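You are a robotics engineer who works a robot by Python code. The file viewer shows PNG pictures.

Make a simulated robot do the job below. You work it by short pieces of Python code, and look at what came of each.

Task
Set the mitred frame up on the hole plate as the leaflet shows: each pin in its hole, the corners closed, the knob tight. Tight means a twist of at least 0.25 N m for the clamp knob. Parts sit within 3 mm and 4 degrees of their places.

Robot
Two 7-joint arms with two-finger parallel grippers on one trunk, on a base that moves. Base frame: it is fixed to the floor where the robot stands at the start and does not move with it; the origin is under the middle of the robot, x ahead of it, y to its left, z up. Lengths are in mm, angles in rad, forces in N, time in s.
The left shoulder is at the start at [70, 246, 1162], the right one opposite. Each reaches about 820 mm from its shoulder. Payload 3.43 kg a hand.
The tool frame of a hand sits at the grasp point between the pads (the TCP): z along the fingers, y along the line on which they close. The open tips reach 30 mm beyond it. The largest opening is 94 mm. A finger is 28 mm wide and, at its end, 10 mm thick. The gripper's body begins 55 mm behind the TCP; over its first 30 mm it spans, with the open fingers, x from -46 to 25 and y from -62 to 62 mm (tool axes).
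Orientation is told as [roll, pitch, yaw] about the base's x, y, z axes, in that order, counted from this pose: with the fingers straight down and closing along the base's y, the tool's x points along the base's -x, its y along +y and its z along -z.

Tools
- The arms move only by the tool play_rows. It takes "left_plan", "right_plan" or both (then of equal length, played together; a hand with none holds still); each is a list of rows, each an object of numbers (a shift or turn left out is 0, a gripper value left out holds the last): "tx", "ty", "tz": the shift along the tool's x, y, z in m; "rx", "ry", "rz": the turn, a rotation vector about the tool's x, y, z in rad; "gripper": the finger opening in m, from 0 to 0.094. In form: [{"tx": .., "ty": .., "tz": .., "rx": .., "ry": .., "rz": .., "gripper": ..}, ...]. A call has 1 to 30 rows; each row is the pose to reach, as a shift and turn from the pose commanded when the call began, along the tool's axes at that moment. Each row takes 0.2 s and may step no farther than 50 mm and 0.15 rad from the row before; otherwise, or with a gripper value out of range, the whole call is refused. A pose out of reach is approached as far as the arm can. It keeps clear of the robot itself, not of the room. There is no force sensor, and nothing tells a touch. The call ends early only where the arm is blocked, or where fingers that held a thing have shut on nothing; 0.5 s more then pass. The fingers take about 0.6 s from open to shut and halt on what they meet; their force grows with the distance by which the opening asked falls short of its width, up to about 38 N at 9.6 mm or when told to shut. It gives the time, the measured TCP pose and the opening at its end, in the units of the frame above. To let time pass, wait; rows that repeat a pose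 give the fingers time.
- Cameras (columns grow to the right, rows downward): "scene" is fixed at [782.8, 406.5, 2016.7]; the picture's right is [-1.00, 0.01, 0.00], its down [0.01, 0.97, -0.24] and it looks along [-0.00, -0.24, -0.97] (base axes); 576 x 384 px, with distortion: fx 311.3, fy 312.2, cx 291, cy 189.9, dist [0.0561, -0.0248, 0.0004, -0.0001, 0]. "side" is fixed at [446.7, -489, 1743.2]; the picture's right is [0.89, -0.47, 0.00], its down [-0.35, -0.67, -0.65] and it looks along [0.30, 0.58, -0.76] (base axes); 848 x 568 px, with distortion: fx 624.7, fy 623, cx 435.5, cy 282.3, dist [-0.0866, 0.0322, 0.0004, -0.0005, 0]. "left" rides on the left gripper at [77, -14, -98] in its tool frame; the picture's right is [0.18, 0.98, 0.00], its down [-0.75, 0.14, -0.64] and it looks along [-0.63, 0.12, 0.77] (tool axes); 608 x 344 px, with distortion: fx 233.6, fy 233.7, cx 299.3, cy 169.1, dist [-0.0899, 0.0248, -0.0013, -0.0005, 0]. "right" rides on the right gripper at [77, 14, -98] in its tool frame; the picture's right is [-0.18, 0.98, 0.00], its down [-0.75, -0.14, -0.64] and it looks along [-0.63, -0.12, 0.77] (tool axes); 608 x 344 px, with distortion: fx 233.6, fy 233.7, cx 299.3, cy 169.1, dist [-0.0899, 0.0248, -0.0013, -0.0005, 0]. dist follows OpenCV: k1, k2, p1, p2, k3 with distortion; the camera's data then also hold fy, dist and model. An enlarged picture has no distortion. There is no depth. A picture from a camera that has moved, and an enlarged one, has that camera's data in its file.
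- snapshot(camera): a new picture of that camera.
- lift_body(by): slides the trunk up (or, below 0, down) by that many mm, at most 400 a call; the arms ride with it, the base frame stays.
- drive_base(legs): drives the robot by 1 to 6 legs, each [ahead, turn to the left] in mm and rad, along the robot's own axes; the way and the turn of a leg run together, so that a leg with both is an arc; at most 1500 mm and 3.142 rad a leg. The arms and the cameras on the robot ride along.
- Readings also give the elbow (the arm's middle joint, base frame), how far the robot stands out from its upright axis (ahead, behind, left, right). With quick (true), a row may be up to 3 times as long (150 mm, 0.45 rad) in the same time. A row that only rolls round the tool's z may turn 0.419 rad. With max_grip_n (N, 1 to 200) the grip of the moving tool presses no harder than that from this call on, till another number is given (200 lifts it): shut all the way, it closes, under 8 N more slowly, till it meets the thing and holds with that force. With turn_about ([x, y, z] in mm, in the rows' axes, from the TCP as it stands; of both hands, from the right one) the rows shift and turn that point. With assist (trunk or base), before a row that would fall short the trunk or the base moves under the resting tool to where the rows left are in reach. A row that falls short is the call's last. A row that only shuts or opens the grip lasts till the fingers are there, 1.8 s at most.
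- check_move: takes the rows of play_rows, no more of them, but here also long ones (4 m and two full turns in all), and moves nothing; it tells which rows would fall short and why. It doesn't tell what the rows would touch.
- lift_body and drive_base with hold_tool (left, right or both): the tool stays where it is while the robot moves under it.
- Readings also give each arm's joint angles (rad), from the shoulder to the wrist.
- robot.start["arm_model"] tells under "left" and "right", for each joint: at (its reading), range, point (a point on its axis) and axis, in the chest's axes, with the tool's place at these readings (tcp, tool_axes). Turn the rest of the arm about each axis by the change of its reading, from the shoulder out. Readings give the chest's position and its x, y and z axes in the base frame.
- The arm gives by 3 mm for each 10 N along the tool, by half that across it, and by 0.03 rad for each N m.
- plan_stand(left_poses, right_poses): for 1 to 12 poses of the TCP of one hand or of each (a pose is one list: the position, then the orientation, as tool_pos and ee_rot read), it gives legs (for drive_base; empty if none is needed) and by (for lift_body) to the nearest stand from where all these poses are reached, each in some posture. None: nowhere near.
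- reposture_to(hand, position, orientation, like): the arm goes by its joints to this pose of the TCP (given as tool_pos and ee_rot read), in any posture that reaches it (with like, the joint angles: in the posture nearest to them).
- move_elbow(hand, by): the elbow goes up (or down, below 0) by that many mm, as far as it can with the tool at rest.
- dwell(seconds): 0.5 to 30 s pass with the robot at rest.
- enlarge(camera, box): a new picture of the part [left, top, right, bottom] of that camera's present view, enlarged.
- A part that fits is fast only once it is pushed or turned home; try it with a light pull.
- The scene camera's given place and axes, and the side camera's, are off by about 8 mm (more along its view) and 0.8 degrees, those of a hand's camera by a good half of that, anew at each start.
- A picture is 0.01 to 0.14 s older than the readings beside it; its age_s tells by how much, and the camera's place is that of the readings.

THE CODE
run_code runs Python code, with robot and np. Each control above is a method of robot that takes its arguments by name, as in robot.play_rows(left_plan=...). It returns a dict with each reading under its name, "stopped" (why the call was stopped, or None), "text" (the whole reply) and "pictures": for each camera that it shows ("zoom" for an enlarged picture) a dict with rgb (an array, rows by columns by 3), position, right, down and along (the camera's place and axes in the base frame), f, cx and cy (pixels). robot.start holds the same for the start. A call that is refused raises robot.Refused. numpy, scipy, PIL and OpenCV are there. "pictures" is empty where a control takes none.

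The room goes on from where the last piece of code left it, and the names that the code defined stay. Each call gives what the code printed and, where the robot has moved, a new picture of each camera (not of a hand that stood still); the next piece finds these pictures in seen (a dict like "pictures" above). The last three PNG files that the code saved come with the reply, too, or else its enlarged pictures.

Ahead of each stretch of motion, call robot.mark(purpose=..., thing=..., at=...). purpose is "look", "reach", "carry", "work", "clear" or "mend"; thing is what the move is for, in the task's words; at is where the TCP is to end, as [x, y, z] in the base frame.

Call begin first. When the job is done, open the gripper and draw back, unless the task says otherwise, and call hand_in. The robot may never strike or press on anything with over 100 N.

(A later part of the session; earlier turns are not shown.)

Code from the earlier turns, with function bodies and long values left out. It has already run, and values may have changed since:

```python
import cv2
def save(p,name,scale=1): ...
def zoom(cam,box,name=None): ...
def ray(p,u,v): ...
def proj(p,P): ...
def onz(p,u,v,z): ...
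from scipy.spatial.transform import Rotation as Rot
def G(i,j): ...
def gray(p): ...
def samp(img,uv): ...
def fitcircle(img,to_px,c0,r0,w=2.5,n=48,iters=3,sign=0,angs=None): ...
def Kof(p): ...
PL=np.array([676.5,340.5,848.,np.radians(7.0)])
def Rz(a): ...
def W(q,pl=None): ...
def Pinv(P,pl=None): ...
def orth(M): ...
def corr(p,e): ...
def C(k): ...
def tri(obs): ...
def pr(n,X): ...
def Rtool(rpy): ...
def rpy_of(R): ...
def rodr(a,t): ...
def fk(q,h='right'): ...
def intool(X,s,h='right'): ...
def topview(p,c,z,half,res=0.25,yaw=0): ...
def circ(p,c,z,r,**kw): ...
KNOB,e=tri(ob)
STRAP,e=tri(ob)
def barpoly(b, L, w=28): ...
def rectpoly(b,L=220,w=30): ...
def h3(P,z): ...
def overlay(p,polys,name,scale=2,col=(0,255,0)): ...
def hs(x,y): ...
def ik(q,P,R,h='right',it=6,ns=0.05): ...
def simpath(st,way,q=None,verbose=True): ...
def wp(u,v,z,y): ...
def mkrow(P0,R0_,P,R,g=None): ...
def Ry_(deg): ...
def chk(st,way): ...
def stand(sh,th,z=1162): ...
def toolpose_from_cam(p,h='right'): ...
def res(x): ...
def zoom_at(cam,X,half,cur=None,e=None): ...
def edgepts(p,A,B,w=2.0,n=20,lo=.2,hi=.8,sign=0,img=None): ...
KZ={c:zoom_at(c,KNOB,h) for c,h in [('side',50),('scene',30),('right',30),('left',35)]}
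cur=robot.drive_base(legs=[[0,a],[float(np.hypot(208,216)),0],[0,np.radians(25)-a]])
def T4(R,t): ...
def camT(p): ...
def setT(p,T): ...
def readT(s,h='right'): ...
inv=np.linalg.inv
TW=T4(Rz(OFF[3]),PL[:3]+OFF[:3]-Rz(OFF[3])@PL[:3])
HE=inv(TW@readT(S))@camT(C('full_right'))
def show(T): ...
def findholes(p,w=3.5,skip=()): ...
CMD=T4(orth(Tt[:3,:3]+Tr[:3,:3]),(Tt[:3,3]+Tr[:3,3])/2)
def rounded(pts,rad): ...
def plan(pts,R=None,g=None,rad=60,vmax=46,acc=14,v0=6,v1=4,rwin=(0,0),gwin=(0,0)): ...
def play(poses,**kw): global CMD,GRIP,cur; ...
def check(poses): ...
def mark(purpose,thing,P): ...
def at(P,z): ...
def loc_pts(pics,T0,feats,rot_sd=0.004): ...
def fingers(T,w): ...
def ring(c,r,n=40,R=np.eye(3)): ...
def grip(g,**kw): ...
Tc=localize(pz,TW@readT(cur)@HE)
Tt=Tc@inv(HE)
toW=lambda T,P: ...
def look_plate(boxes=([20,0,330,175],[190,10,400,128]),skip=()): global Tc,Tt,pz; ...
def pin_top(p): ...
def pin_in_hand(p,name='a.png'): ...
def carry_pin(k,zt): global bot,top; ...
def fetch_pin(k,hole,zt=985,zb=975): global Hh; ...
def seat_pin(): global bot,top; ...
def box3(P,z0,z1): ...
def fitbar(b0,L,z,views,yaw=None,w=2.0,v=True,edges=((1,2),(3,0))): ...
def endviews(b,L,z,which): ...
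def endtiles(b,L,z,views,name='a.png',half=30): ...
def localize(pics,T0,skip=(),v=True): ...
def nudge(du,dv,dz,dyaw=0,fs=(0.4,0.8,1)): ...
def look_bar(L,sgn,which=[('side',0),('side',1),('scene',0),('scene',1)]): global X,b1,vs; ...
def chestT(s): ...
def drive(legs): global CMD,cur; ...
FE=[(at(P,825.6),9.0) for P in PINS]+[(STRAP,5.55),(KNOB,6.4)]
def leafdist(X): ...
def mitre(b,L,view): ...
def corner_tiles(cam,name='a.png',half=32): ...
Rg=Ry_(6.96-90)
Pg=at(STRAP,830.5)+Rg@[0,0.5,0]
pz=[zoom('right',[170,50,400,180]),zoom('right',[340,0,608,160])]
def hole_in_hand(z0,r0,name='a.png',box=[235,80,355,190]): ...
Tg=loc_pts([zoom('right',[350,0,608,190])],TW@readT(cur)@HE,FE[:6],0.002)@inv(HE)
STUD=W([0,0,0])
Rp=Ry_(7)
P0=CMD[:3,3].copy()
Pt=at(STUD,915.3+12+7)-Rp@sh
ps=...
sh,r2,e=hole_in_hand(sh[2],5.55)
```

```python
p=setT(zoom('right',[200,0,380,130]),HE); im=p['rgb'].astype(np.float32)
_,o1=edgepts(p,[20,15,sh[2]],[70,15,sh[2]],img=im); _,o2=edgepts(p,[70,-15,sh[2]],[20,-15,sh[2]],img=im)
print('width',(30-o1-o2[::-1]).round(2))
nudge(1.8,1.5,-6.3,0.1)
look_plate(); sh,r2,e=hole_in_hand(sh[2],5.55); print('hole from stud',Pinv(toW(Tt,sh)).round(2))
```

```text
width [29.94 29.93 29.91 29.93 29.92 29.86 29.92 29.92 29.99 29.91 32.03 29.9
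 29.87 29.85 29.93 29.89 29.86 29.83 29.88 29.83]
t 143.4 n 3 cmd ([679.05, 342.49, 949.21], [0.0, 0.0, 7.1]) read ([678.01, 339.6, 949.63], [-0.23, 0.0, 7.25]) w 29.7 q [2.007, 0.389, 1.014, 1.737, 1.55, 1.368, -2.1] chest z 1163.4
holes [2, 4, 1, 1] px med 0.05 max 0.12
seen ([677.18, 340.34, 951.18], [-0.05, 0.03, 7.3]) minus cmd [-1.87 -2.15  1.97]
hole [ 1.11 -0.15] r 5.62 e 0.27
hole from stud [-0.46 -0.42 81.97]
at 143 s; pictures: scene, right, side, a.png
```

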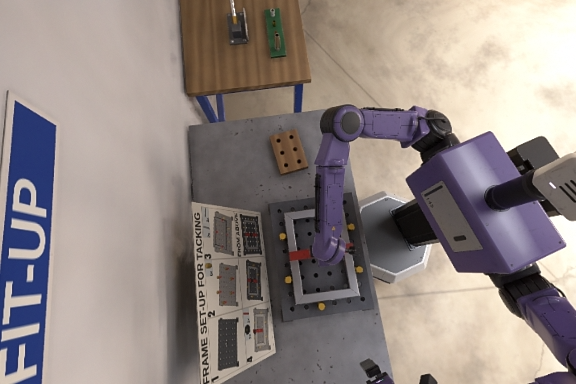

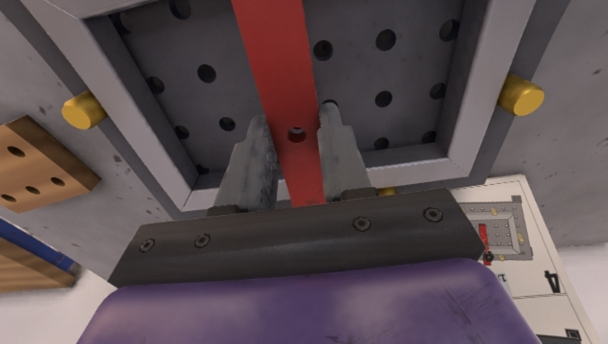

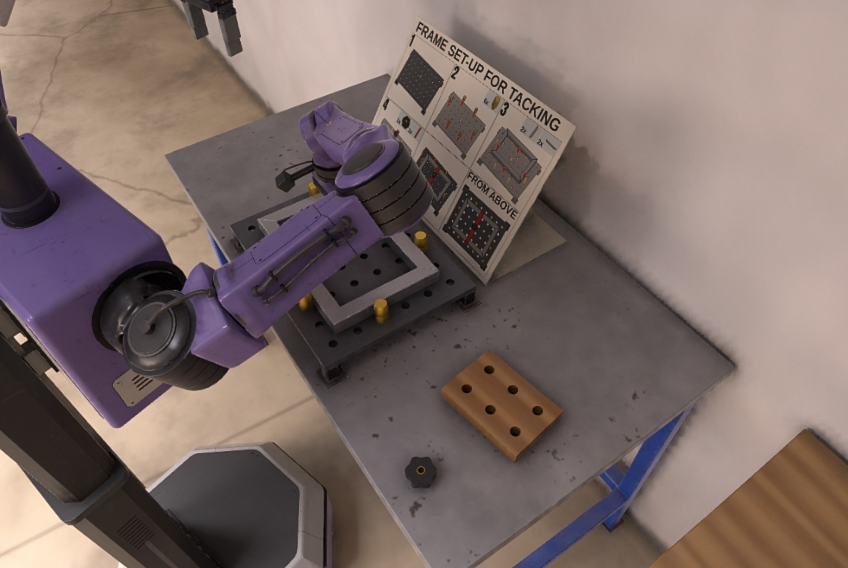

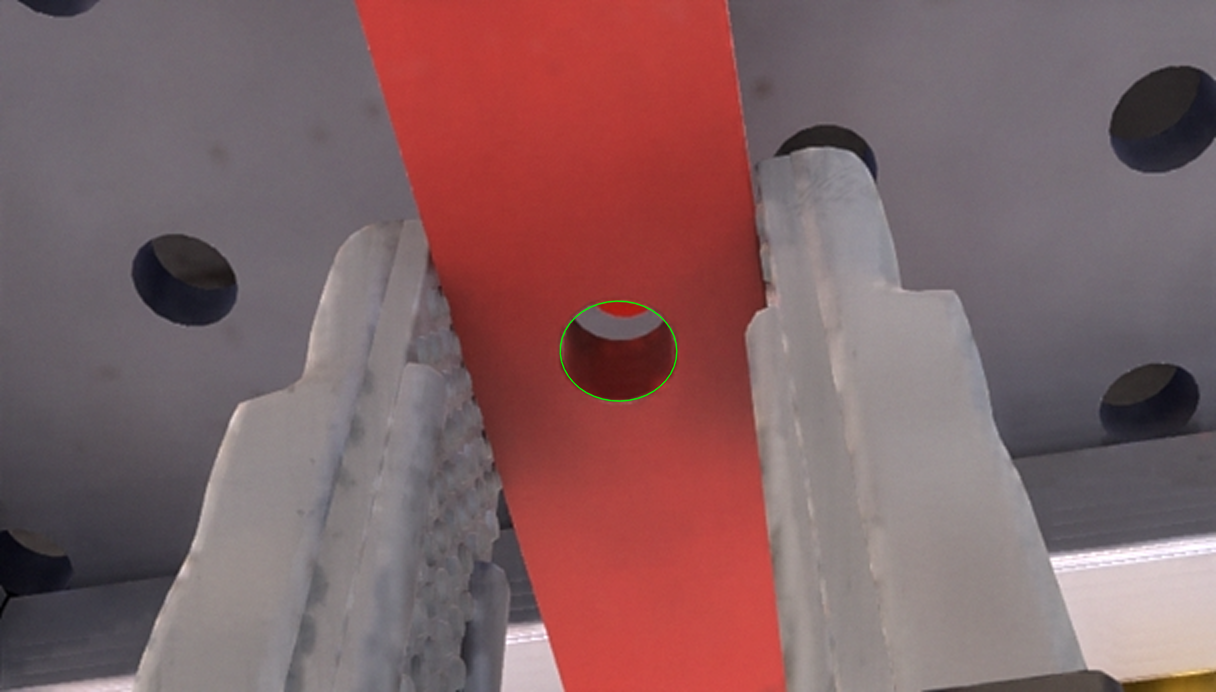

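```python
nudge(0.3,0.3,-8.5,-0.1,fs=(0.25,0.6,1))
look_plate(); q=Pinv(toW(Tt,sh)); print('hole from stud',q.round(2))
if q[2]<74.7 and np.hypot(q[0],q[1])<1.0:
    nudge(-0.3*q[0],-0.3*q[1],41.2-q[2],0,fs=(0.2,0.48,0.76,0.93,1))
    look_plate(); q=Pinv(toW(Tt,sh)); print('hole from stud',q.round(2))
p=zoom('right',[225,100,365,215]); save(p,'a.png',2)
```

```text
t 144.4 n 3 cmd ([679.31, 342.83, 940.71], [0.0, 0.0, 7.0]) read ([678.71, 340.7, 941.03], [-0.11, 0.11, 7.25]) w 29.7 q [1.986, 0.382, 1.007, 1.728, 1.543, 1.351, -2.094] chest z 1163.4
holes [3, 4, 1, 1] px med 0.05 max 0.16
seen ([678.05, 341.48, 941.66], [-0.08, 0.19, 7.3]) minus cmd [-1.26 -1.34  0.94]
hole from stud [ 0.49  0.6  72.45]
t 145.8 n 5 cmd ([679.19, 342.63, 909.46], [0.0, 0.0, 7.0]) read ([679.01, 340.9, 911.63], [-0.23, 0.11, 7.25]) w 29.7 q [1.929, 0.367, 0.986, 1.712, 1.511, 1.299, -2.059] chest z 1163.4
holes [3, 4, 2, 2] px med 0.05 max 0.19
seen ([678.0, 341.39, 911.76], [-0.11, 0.16, 7.3]) minus cmd [-1.19 -1.24  2.3 ]
hole from stud [ 0.43  0.5  42.55]
at 146 s; pictures: scene, right, side, a.png
```

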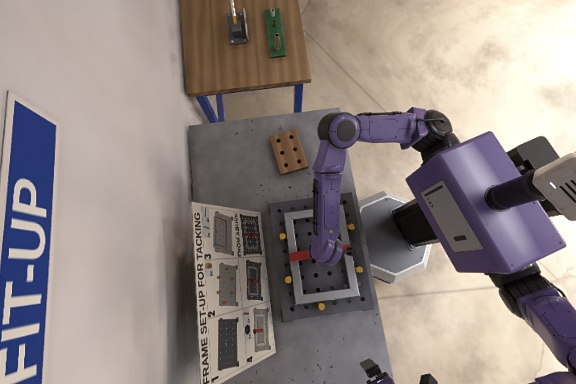

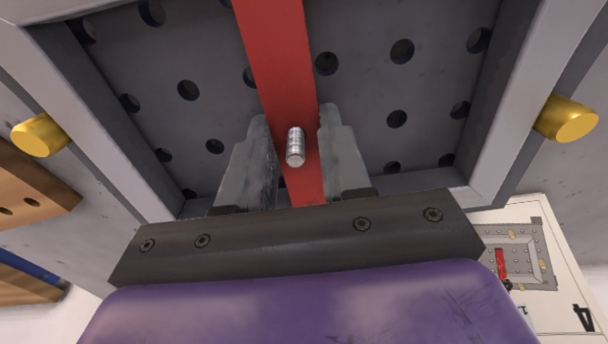

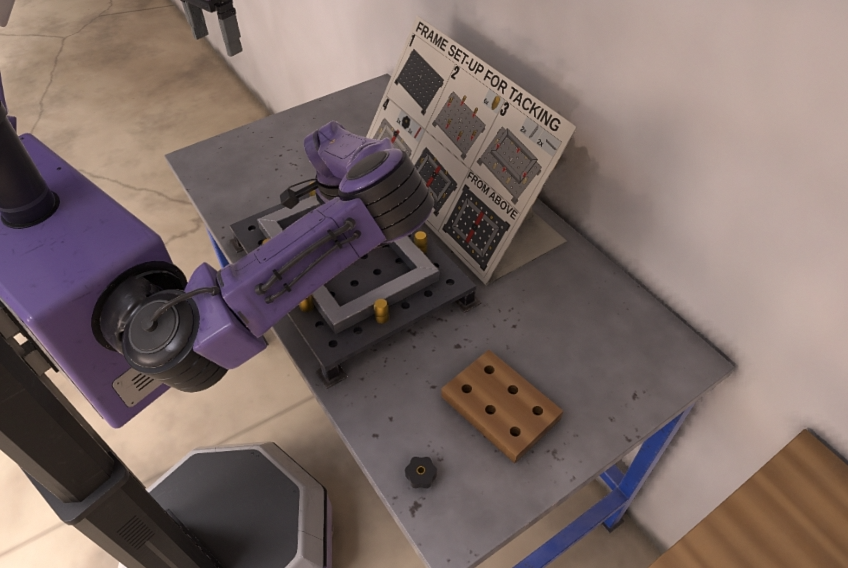

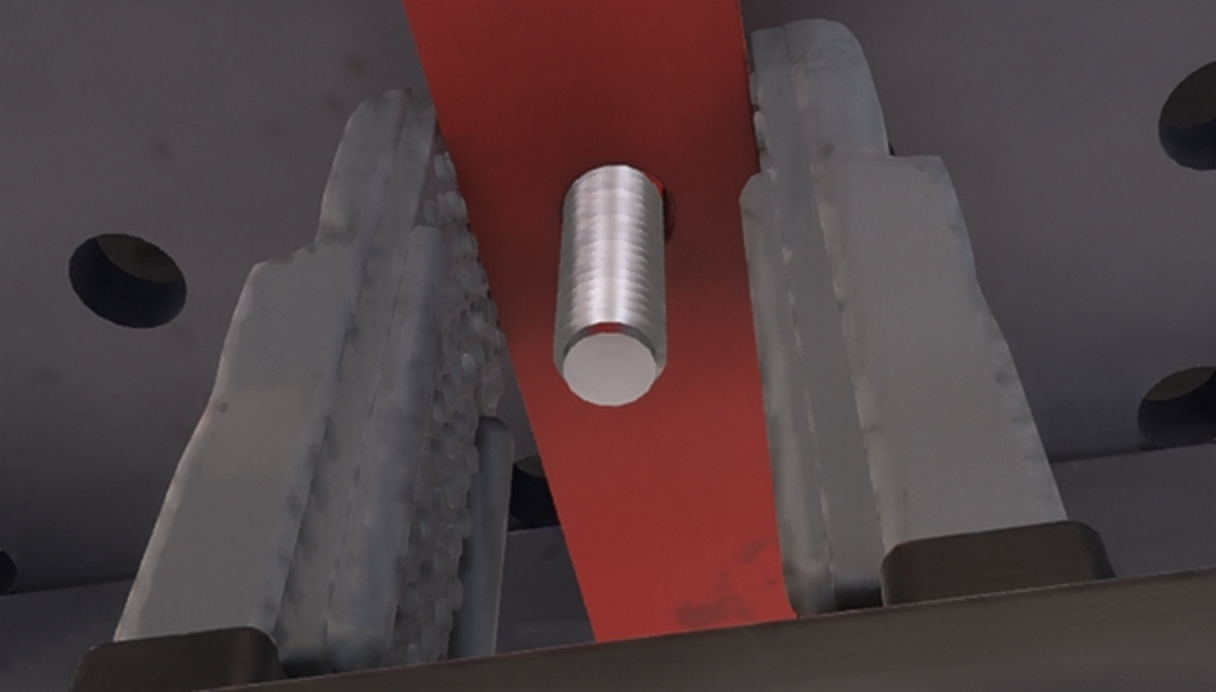

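```python
c,r,e,q=circ(setT(p,Tc),STUD,915.3,3.8,w=1.0); print('stud top',c-STUD[:2],r,e)
CMD[:3,3]+=[-0.5,-1.0,0.8]
P0=CMD[:3,3].copy(); Rg=Ry_(-28.6); Pg=at(KNOB,835)
ps=plan([at(P0,975),[705,110,965],at(Pg,920),Pg],Rg,rad=[(25,60),(120,120),(90,40)],acc=11,v1=1,rwin=(55,45))
ok=check(ps)
if ok:
    mark('clear','clamp strap',at(P0,960)); grip(58)
    mark('reach','clamp knob',Pg); play(ps); print(cur['right_elbow'])
    Tg=loc_pts([zoom('right',[300,0,608,175])],TW@readT(cur)@HE,FE[:6],0.002)@inv(HE); print(show(Tg))
    kh,rk,e=hole_in_hand(Tg[2,3]-826,6.4,box=[210,90,390,210])
```

```text
stud top [0.59429497 0.0294408 ] 4.0608266924505605 0.0848846519894336
17 rows: every row is in reach
t 146.4 n 1 cmd ([678.69, 341.63, 910.26], [0.0, 0.0, 7.0]) read ([679.11, 340.8, 911.93], [0.46, -0.06, 7.25]) w 57.5 q [1.927, 0.372, 0.988, 1.716, 1.511, 1.29, -2.058] chest z 1164.7
t 150.5 n 17 cmd ([609.12, -117.4, 835.0], [0.0, 0.0, -28.6]) read ([610.03, -118.89, 834.03], [0.23, 0.0, -28.62]) w 57.5 q [1.897, 2.3, 0.883, 2.335, 0.59, 1.696, -2.613] chest z 1164.3
[314.9, -260.8, 1088.7]
feats [] [0. 0. 0. 0. 0. 0.]
([610.03, -118.89, 834.03], [0.23, 0.0, -28.62])
hole [ 0.32 -0.44] r 5.716 e 0.74
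at 150 s; pictures: scene, right, side, a.png
```

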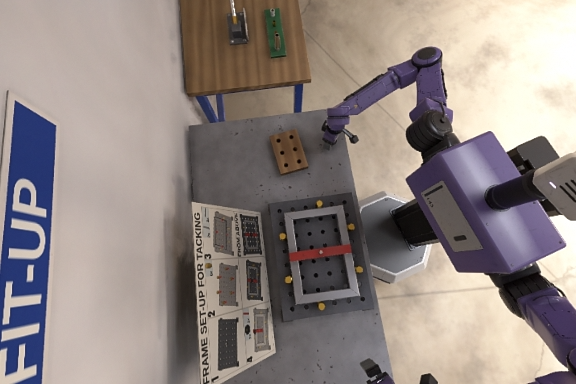

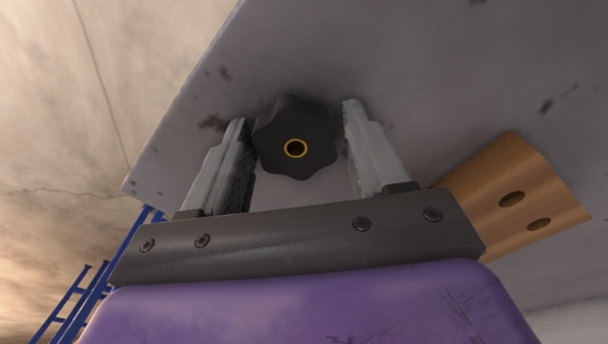

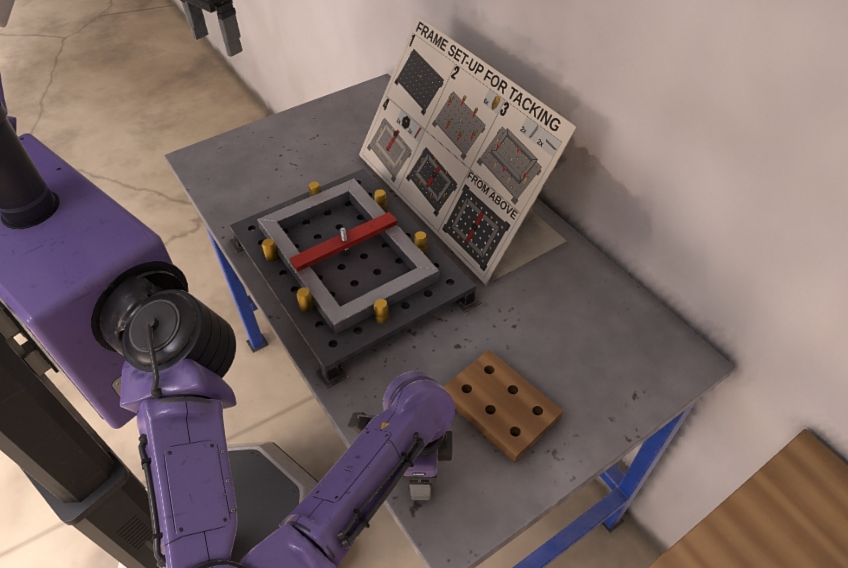

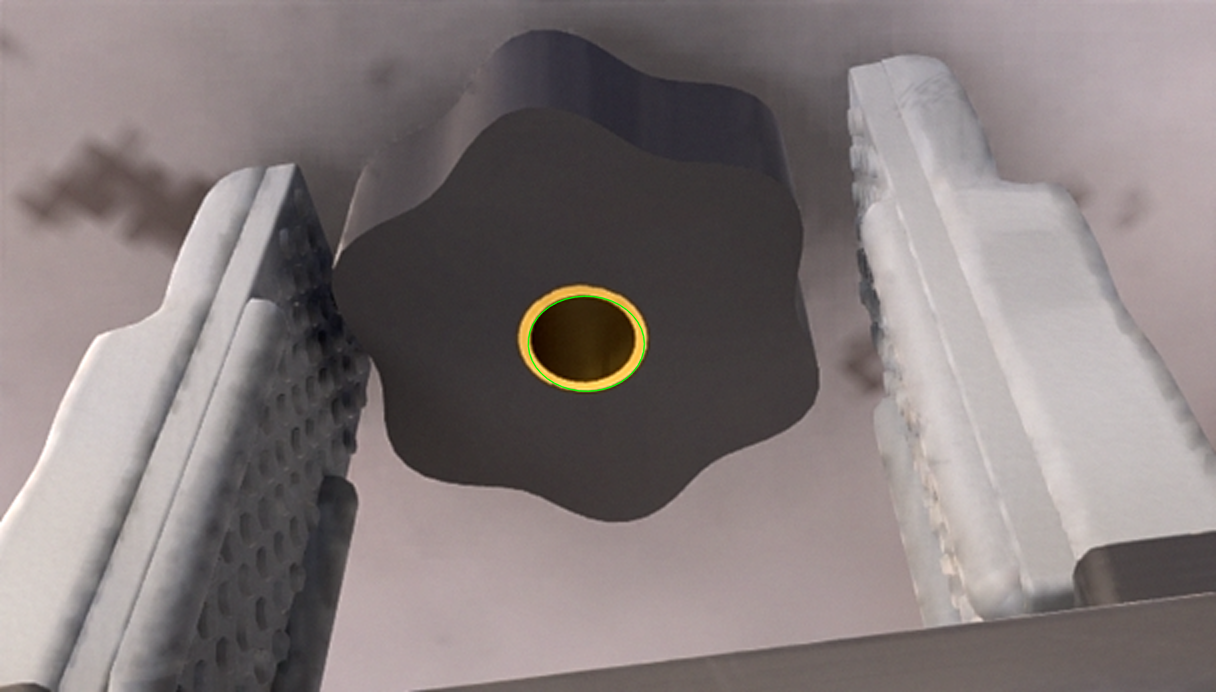

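```python
def ringfit(p,c0,z,starts=((0,0),)):
    img=p['rgb'].astype(np.float32); img=img[...,0]-img[...,2]
    tp=lambda P:proj(p,h3(np.atleast_2d(P),z)); best=[]
    for s in starts:
        c,r,e=fitcircle(gray(p),tp,np.add(c0[:2],s),6.3,w=2.0,sign=-1); best.append((e+max(0,abs(r-6.3)-.5),c,r))
    e,c,r=min(best,key=lambda b:b[0]); ci,ri,ei=fitcircle(gray(p),tp,c,r-1.2,w=1.0,sign=1)
    return (c+ci)/2,r,ri,max(e,ei)
for k in KZ: print(k,ringfit(KZ[k],KNOB,826))
RK=np.mean([sum(ringfit(KZ[k],KNOB,826)[1:3])/2 for k in ['side','right']]); print(RK)
def knob_in_hand(z0=8,name='a.png'):
    p=setT(zoom('right',[240,110,350,185]),HE); c,r,ri,e=ringfit(p,[0,0],z0,[(x,0) for x in (-4,-2,0,2,4)])
    cam=HE[:3,3]; K=cam+(np.r_[c,z0]-cam)*RK/((r+ri)/2); print('knob at z0',c.round(2),'by size',K.round(2),'e',round(e,2))
    return np.r_[c,z0],K
grip(0)
kh,K=knob_in_hand(8.5)
p=zoom_at('scene',W([0,0,40]),48); bs=np.r_[W([0.4,0.5,0])[:2],np.radians(97.3)]; overlay(p,[h3(rectpoly(bs,220,30),890)],'b.png',2)
pk=zoom('right',[210,85,390,195]); save(np.clip(topview(setT(pk,HE),[0,0],8.5,35,0.1)*2.,0,255).astype(np.uint8),'a.png')
```

```text
side (array([ 609.25251222, -117.7291374 ]), np.float64(6.312791066091844), np.float64(5.228815298018833), np.float64(0.04408776901977021))
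scene (array([ 608.8328796 , -117.00343245]), np.float64(6.28198252417468), np.float64(5.222923305718436), np.float64(0.0835054798321254))
right (array([ 609.59737019, -117.18999948]), np.float64(6.335008694979521), np.float64(5.199138435391569), np.float64(0.052384544254276126))
left (array([ 609.31505636, -117.53138241]), np.float64(6.338892468472593), np.float64(5.185362233010387), np.float64(0.05750117524223325))
5.768938373620442
t 151.3 n 1 cmd ([609.12, -117.4, 835.0], [0.0, 0.0, -28.6]) read ([609.93, -118.89, 833.93], [0.23, 0.0, -28.62]) w 47.7 q [1.897, 2.299, 0.881, 2.334, 0.59, 1.698, -2.613] chest z 1164.4
knob at z0 [ 0.29 -0.29] by size [ 0.27 -0.3   8.53] e 0.05
at 151 s; pictures: scene, right, side, b.png, a.png
```

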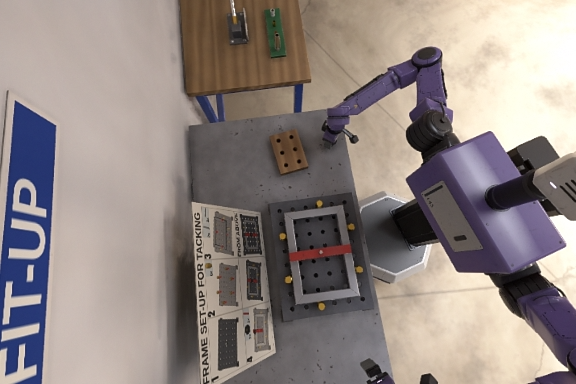

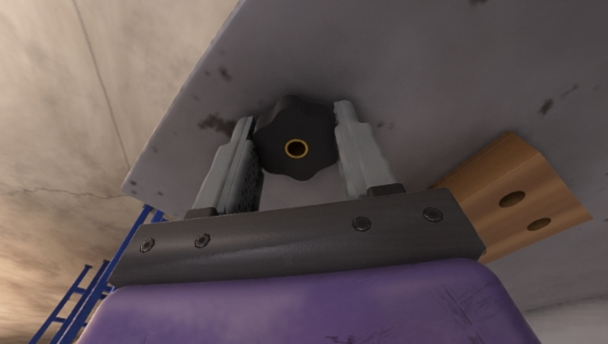

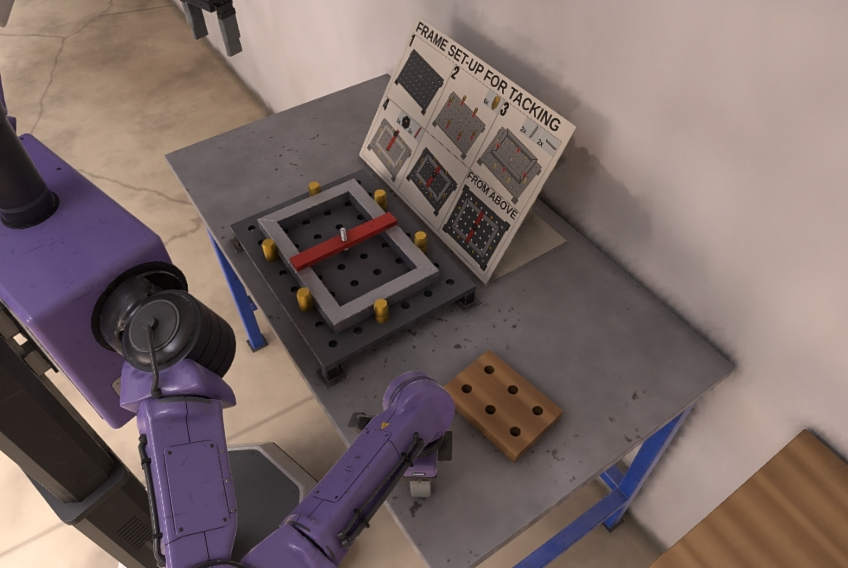

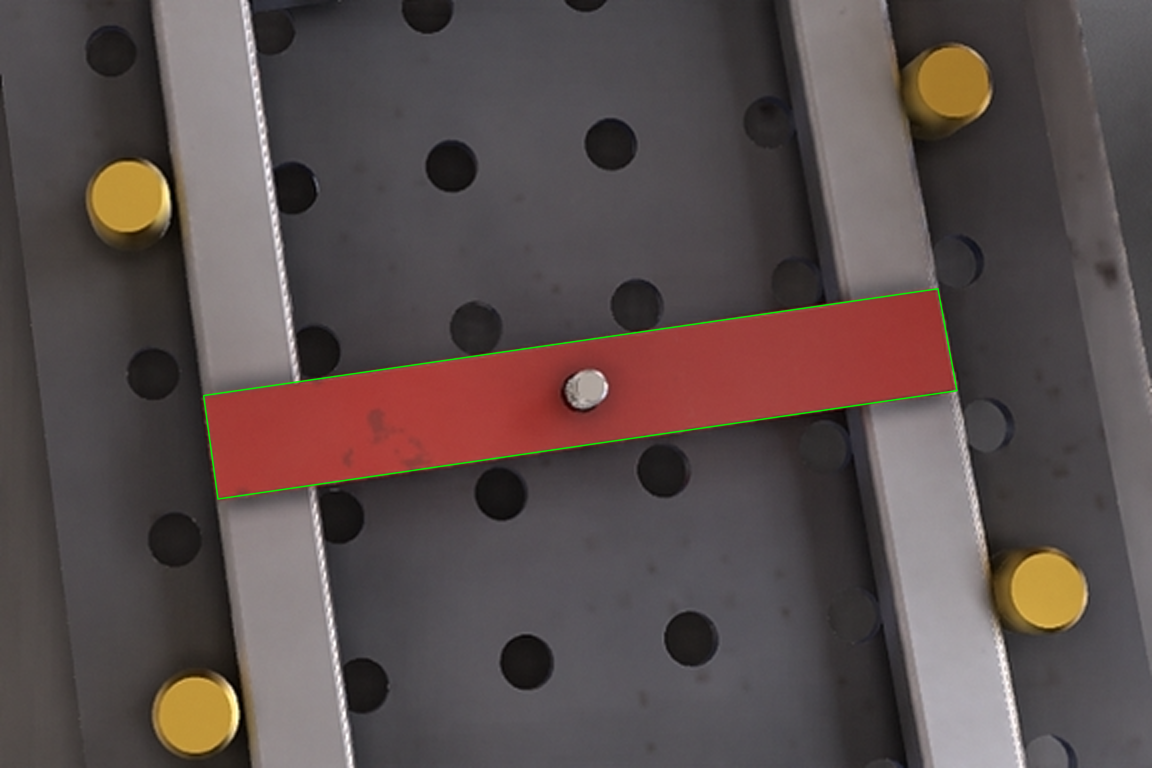

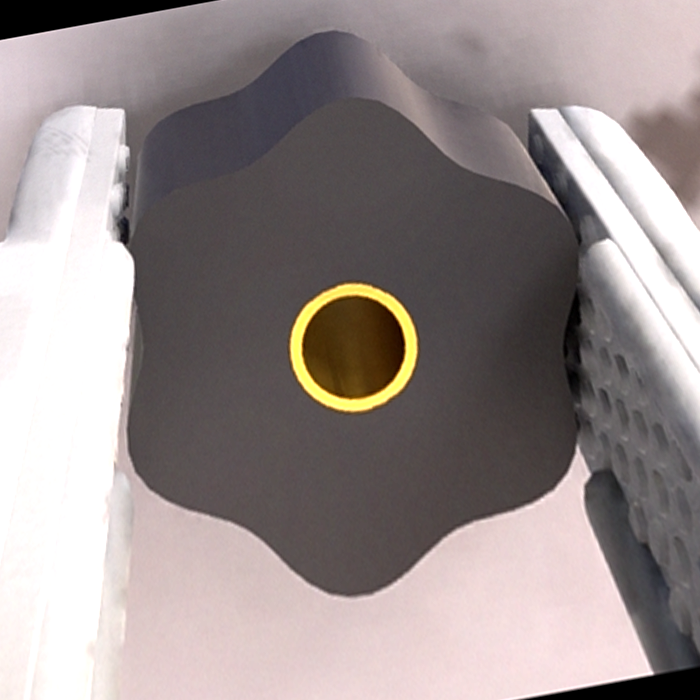

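```python
KB=K+[0,0,28]; Rp=Ry_(50); P0=CMD[:3,3].copy(); Pt=at(STUD,921)-Rp@KB
ps=plan([at(P0,905),[700,90,975],at(Pt,985),Pt],Rp,rad=[(45,60),(100,100),(60,20)],acc=9,vmax=42,v0=3,v1=1,rwin=(110,35))
assert check(ps)
mark('carry','clamp knob',Pt-[0,0,6]); play(ps)
def look_knob(skip=()):
    global K,q
    look_plate(); kh,K=knob_in_hand(K[2]); q=Pinv(toW(Tt,K+[0,0,28])); print('knob bottom from stud foot',q.round(2))
look_knob()
```

```text
18 rows: every row is in reach
t 155.4 n 18 cmd ([676.44, 340.89, 957.53], [0.0, 0.0, 50.0]) read ([673.61, 341.11, 958.33], [0.06, 0.06, 49.93]) w 47.7 q [1.857, 0.463, 1.208, 1.745, 1.335, 1.552, -2.864] chest z 1164.4
holes [3, 2, 0, 1] px med 0.05 max 0.12
seen ([672.65, 341.58, 958.24], [0.17, 0.05, 49.99]) minus cmd [-3.79  0.69  0.71]
knob at z0 [ 0.32 -0.3 ] by size [ 0.3  -0.3   8.56] e 0.04
knob bottom from stud foot [-3.8   1.17 73.69]
at 155 s; pictures: scene, right, side, 496_zoom.png, 497_zoom.png, 498_zoom.png
```

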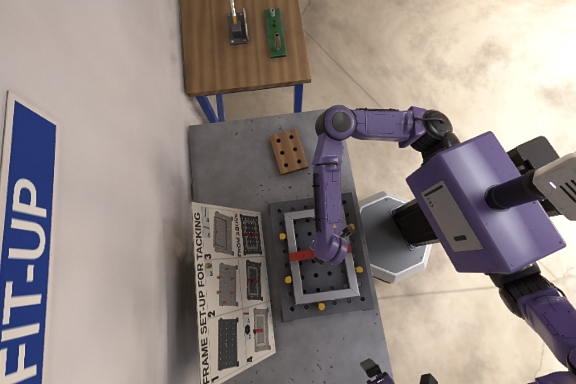

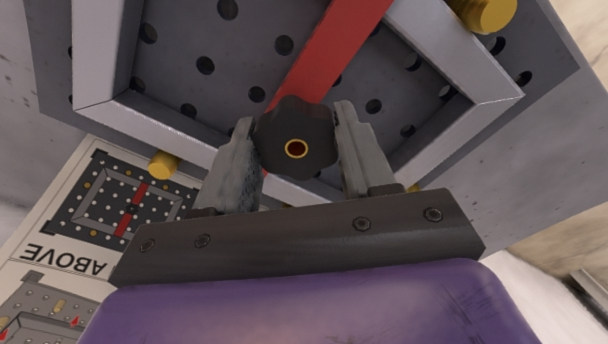

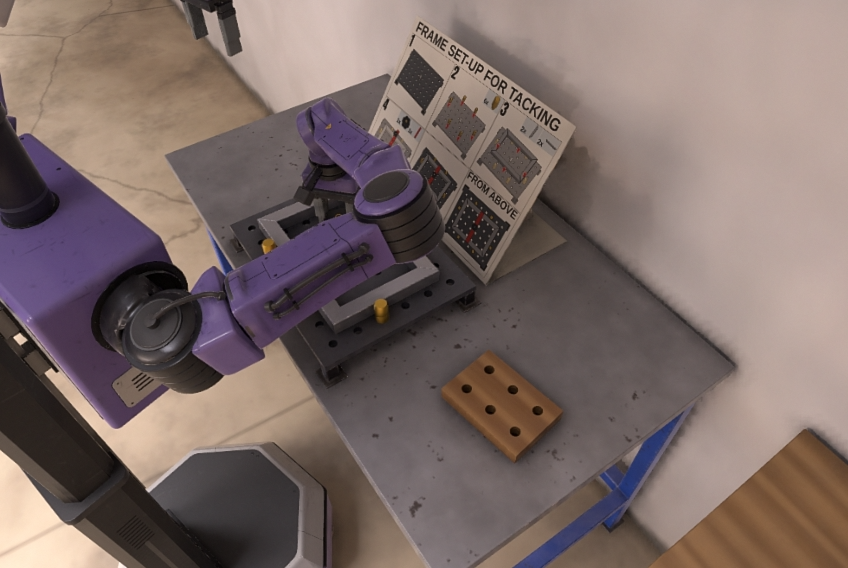

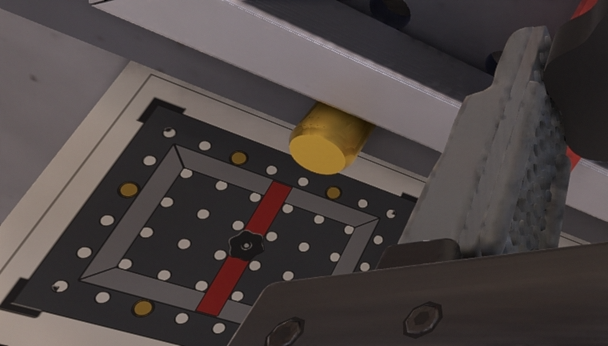

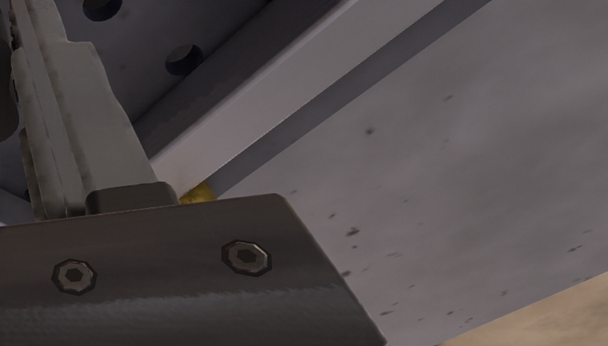

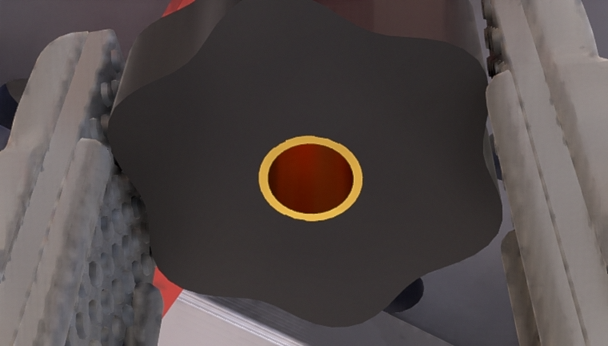

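```python
LB=([110,0,320,120],[320,0,530,120],[110,95,290,198],[330,95,510,198]); look_plate.__defaults__=(LB,())
nudge(3.0,-0.8,-4.0,0); look_knob()
save(zoom('right',[210,85,390,195]),'a.png')
```

```text
t 156.4 n 3 cmd ([679.52, 340.47, 953.53], [0.0, 0.0, 50.0]) read ([678.31, 340.8, 952.83], [0.06, 0.06, 49.93]) w 47.7 q [1.85, 0.464, 1.201, 1.733, 1.333, 1.545, -2.875] chest z 1164.4
holes [4, 2, 1, 2] px med 0.07 max 0.31
seen ([678.11, 340.32, 954.13], [0.19, 0.12, 49.97]) minus cmd [-1.41 -0.14  0.59]
knob at z0 [ 0.3 -0.3] by size [ 0.28 -0.3   8.59] e 0.04
knob bottom from stud foot [ 1.44 -0.75 69.53]
at 156 s; pictures: scene, right, side, a.png
```

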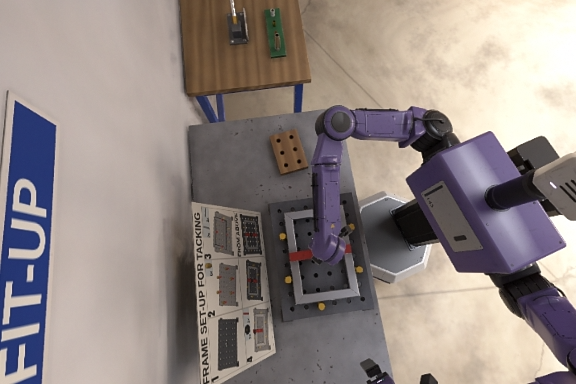

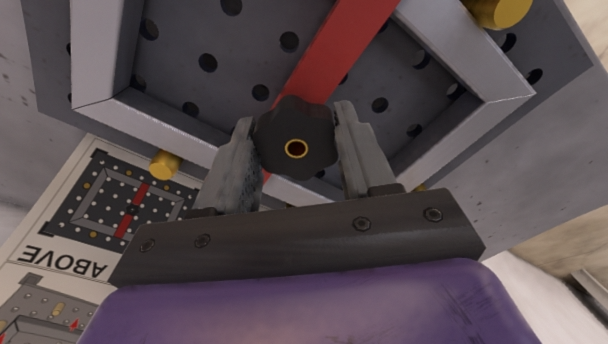

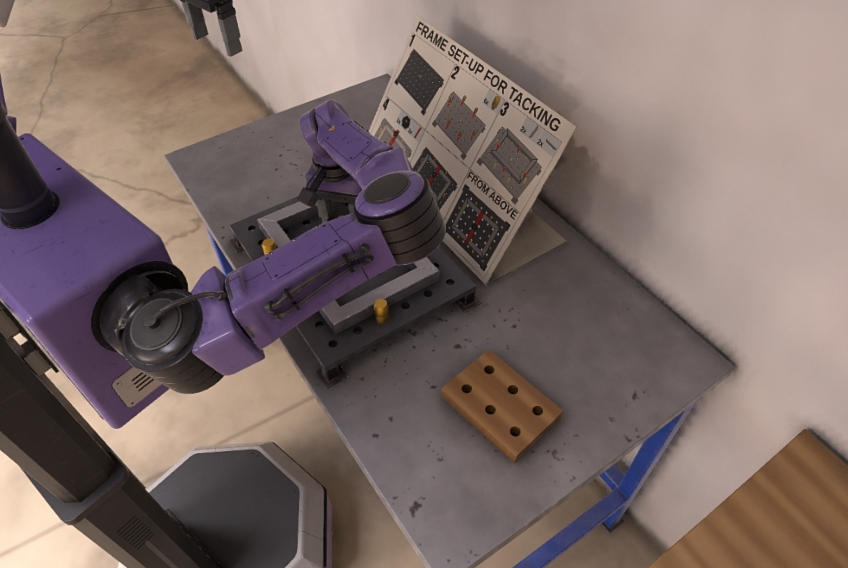

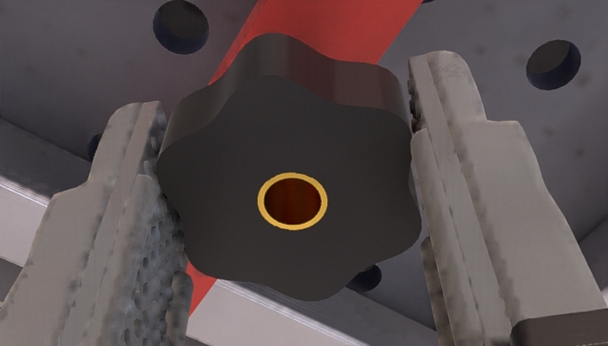

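```python
nudge(-0.75,0.4,-0.7,0,fs=(1,)); look_knob()
if np.hypot(q[0],q[1])<1.0:
    mark('work','clamp knob',CMD[:3,3]-[0,0,5])
    nudge(-0.6*q[0],-0.6*q[1],-5,0,fs=(0.3,0.65,1)); look_knob()
save(zoom('right',[210,85,390,195]),'a.png')
```

```text
t 156.9 n 1 cmd ([678.72, 340.77, 952.83], [0.0, 0.0, 50.0]) read ([678.31, 340.5, 952.73], [0.06, 0.06, 49.93]) w 47.7 q [1.85, 0.464, 1.201, 1.735, 1.333, 1.543, -2.873] chest z 1164.3
holes [4, 2, 0, 2] px med 0.04 max 0.20
seen ([677.44, 340.44, 953.76], [0.21, 0.08, 49.99]) minus cmd [-1.29 -0.33  0.92]
knob at z0 [ 0.28 -0.3 ] by size [ 0.28 -0.3   8.6 ] e 0.04
knob bottom from stud foot [ 0.8  -0.52 69.16]
t 157.7 n 3 cmd ([678.21, 341.02, 947.83], [0.0, 0.0, 50.0]) read ([678.61, 340.1, 947.23], [0.06, 0.06, 49.93]) w 47.7 q [1.841, 0.463, 1.197, 1.733, 1.328, 1.534, -2.868] chest z 1164.3
holes [4, 2, 1, 2] px med 0.05 max 0.21
seen ([677.34, 340.79, 949.12], [0.18, 0.03, 50.01]) minus cmd [-0.87 -0.23  1.29]
knob at z0 [ 0.27 -0.3 ] by size [ 0.21 -0.32  8.68] e 0.05
knob bottom from stud foot [ 0.84 -0.12 64.44]
at 158 s; pictures: scene, right, side, a.png
```

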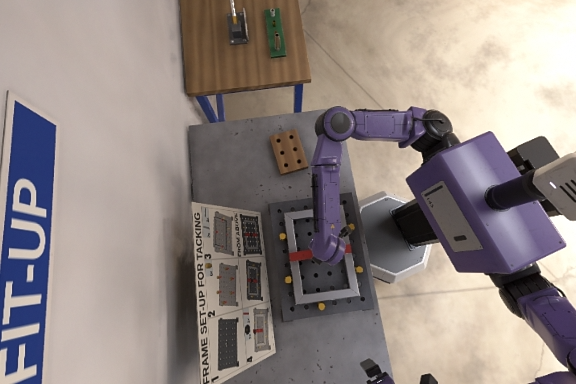

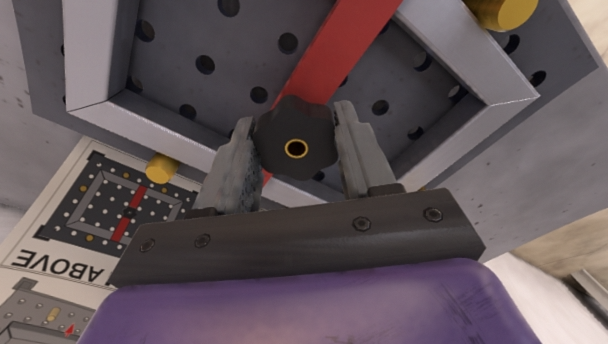

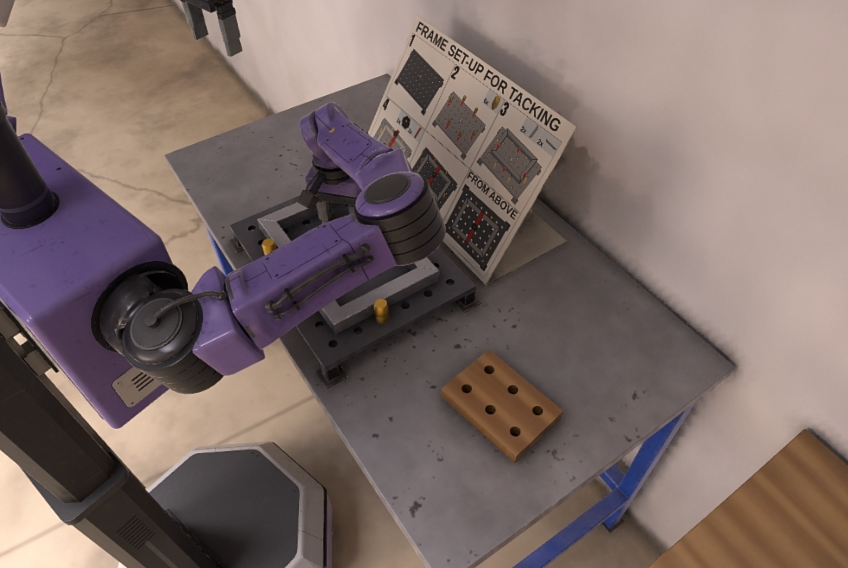

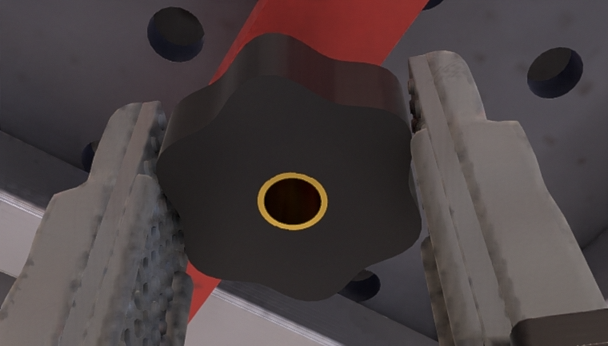

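```python
for it in range(5):
    z0=q[2]
    nudge(-0.4*q[0],-0.4*q[1],-4.5,0,fs=(0.5,1)); look_knob()
    if z0-q[2]<3.5 or q[2]<45: break
save(zoom('right',[210,85,390,195]),'a.png')
```

```text
t 158.4 n 2 cmd ([677.87, 341.03, 943.33], [0.0, 0.0, 50.0]) read ([677.51, 339.91, 944.33], [0.06, 0.06, 49.93]) w 47.7 q [1.834, 0.463, 1.194, 1.733, 1.325, 1.525, -2.862] chest z 1164.4
holes [3, 2, 1, 2] px med 0.08 max 0.25
seen ([677.27, 340.53, 945.02], [0.18, 0.06, 49.99]) minus cmd [-0.6  -0.5   1.69]
knob at z0 [ 0.21 -0.31] by size [ 0.22 -0.31  8.68] e 0.04
knob bottom from stud foot [ 0.71 -0.37 60.34]
t 159.1 n 2 cmd ([677.57, 341.15, 938.83], [0.0, 0.0, 50.0]) read ([677.71, 341.61, 939.23], [0.06, 0.06, 49.93]) w 47.7 q [1.826, 0.459, 1.19, 1.733, 1.319, 1.518, -2.855] chest z 1164.3
holes [3, 1, 1, 2] px med 0.07 max 0.19
seen ([676.79, 340.62, 940.61], [0.17, 0.08, 49.95]) minus cmd [-0.78 -0.53  1.78]
knob at z0 [ 0.22 -0.31] by size [ 0.25 -0.31  8.63] e 0.04
knob bottom from stud foot [ 0.22 -0.27 55.97]
t 159.7 n 2 cmd ([677.47, 341.24, 934.33], [0.0, 0.0, 50.0]) read ([678.21, 339.3, 935.63], [0.06, 0.06, 49.93]) w 47.7 q [1.82, 0.457, 1.189, 1.731, 1.318, 1.511, -2.852] chest z 1164.3
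holes [3, 1, 1, 2] px med 0.07 max 0.22
seen ([676.65, 340.85, 936.98], [0.15, 0.11, 49.99]) minus cmd [-0.82 -0.39  2.64]
knob at z0 [ 0.24 -0.31] by size [ 0.24 -0.31  8.64] e 0.04
knob bottom from stud foot [ 1.100e-01 -4.000e-02  5.234e+01]
t 160.4 n 2 cmd ([677.42, 341.25, 929.83], [0.0, 0.0, 50.0]) read ([676.71, 339.91, 931.83], [-0.17, -0.23, 49.99]) w 47.1 q [1.813, 0.454, 1.183, 1.731, 1.311, 1.504, -2.845] chest z 1164.4
holes [4, 1, 2, 1] px med 0.11 max 0.17
seen ([676.48, 340.95, 932.83], [-0.03, 0.03, 50.01]) minus cmd [-0.94 -0.3   3.  ]
knob at z0 [ 0.32 -0.2 ] by size [ 0.43 -0.17  8.48] e 0.04
knob bottom from stud foot [-0.17  0.   48.35]
t 161.0 n 2 cmd ([677.49, 341.26, 925.33], [0.0, 0.0, 50.0]) read ([676.71, 339.91, 931.83], [-0.17, -0.23, 49.99]) w 47.1 q [1.812, 0.452, 1.183, 1.728, 1.311, 1.504, -2.847] chest z 1164.5
holes [3, 1, 1, 1] px med 0.05 max 0.17
seen ([676.39, 340.78, 932.79], [-0.02, -0.12, 50.02]) minus cmd [-1.1  -0.48  7.45]
knob at z0 [ 0.44 -0.17] by size [ 0.46 -0.17  8.44] e 0.04
knob bottom from stud foot [-0.24 -0.11 48.35]
at 161 s; pictures: scene, right, side, a.png
```

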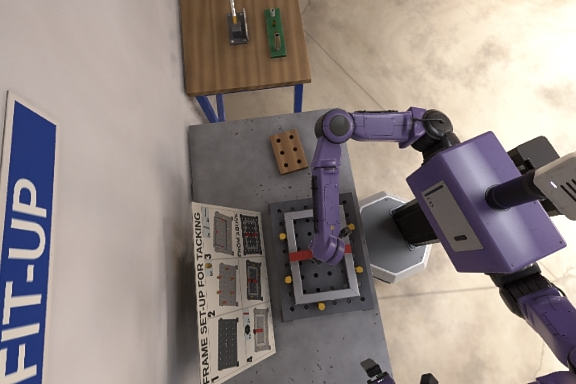

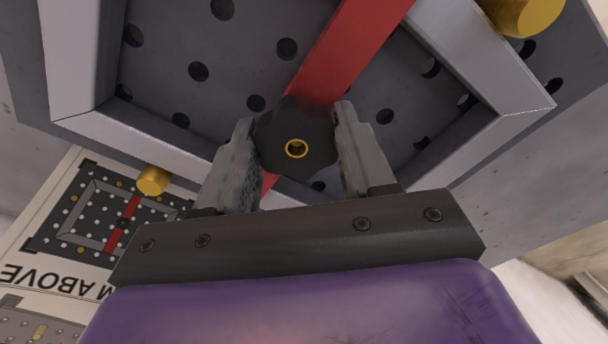

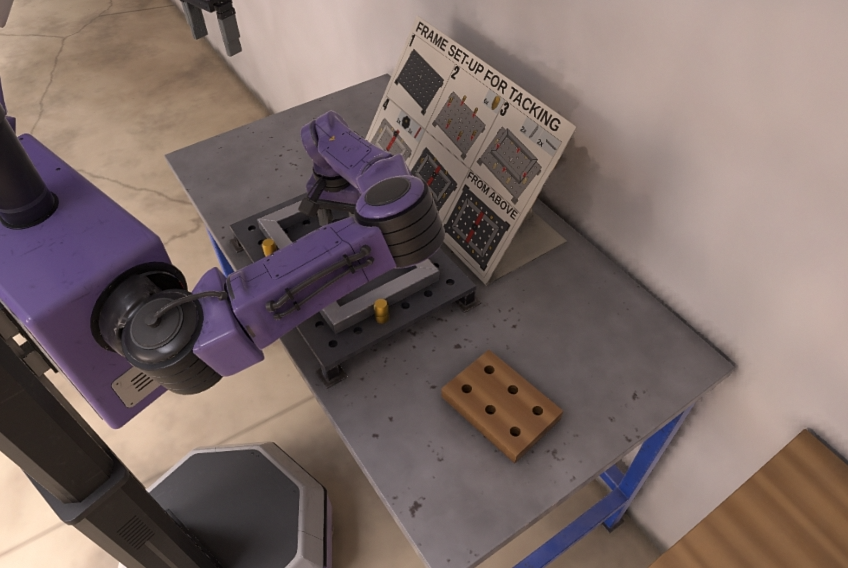

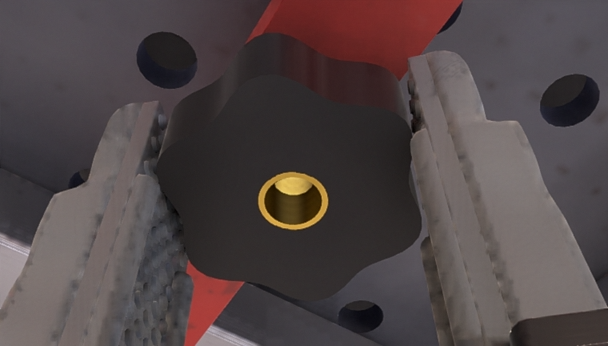

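```python
def roll(deg,dz=0,dz0=0,g0=None,g1=None,step=0.41,**kw):
    """clockwise from above; dz down over the stroke, dz0 down in the first row"""
    global CMD,cur
    a=np.radians(deg); rows=[]; a0=0
    if dz0 or g0 is not None:
        a0=0 if g0 is not None else 0.14*np.sign(a); r=dict(tz=dz0/1000,rz=float(a0))
        if g0 is not None: r['gripper']=g0/1000
        rows.append(r)
    n=int(np.ceil(abs(a-a0)/step))
    rows+=[dict(tz=(dz0+dz*k/n)/1000,rz=float(a0+(a-a0)*k/n)) for k in range(1,n+1)]
    if g1 is not None: rows.append(dict(rows[-1],gripper=g1/1000))
    cur=robot.play_rows(right_plan=rows,**kw)
    CMD=CMD@T4(Rz(a),[0,0,dz+dz0])
    print('t',cur['time_s'],'cmd',show(CMD),'read',show(TW@readT(cur)),'w',cur['right_gripper_width'],'q',cur['right_joint angles'])
    if cur['stopped']: print(cur['text']); raise RuntimeError('stopped')
mark('work','clamp knob',at(STUD,931.5))
try: roll(320,dz=1.3,dz0=-3.3)
except robot.Refused as e: print('refused',e); roll(320,dz0=-2.5)
look_knob()
def knobview(name='a.png'):
    pk=zoom('right',[200,80,400,200]); save(np.clip(topview(setT(pk,HE),[0,0],K[2],38,0.12)*1.8,0,255).astype(np.uint8),name)
knobview()
```

```text
t 164.6 cmd ([677.49, 341.26, 927.33], [0.0, 0.0, 90.0]) read ([676.81, 339.71, 930.73], [0.0, -0.06, 90.44]) w 47.1 q [1.318, 0.503, 1.738, 1.73, 0.684, 2.021, 2.491]
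holes [1, 0, 0, 1] px med 0.00 max 0.00
seen ([676.42, 340.7, 931.15], [0.03, -0.11, 90.4]) minus cmd [-1.07 -0.56  3.82]
knob at z0 [ 0.43 -0.17] by size [ 0.3  -0.2   8.63] e 0.07
knob bottom from stud foot [ 9.000e-02 -3.000e-02  4.652e+01]
at 165 s; pictures: scene, right, side, a.png
```

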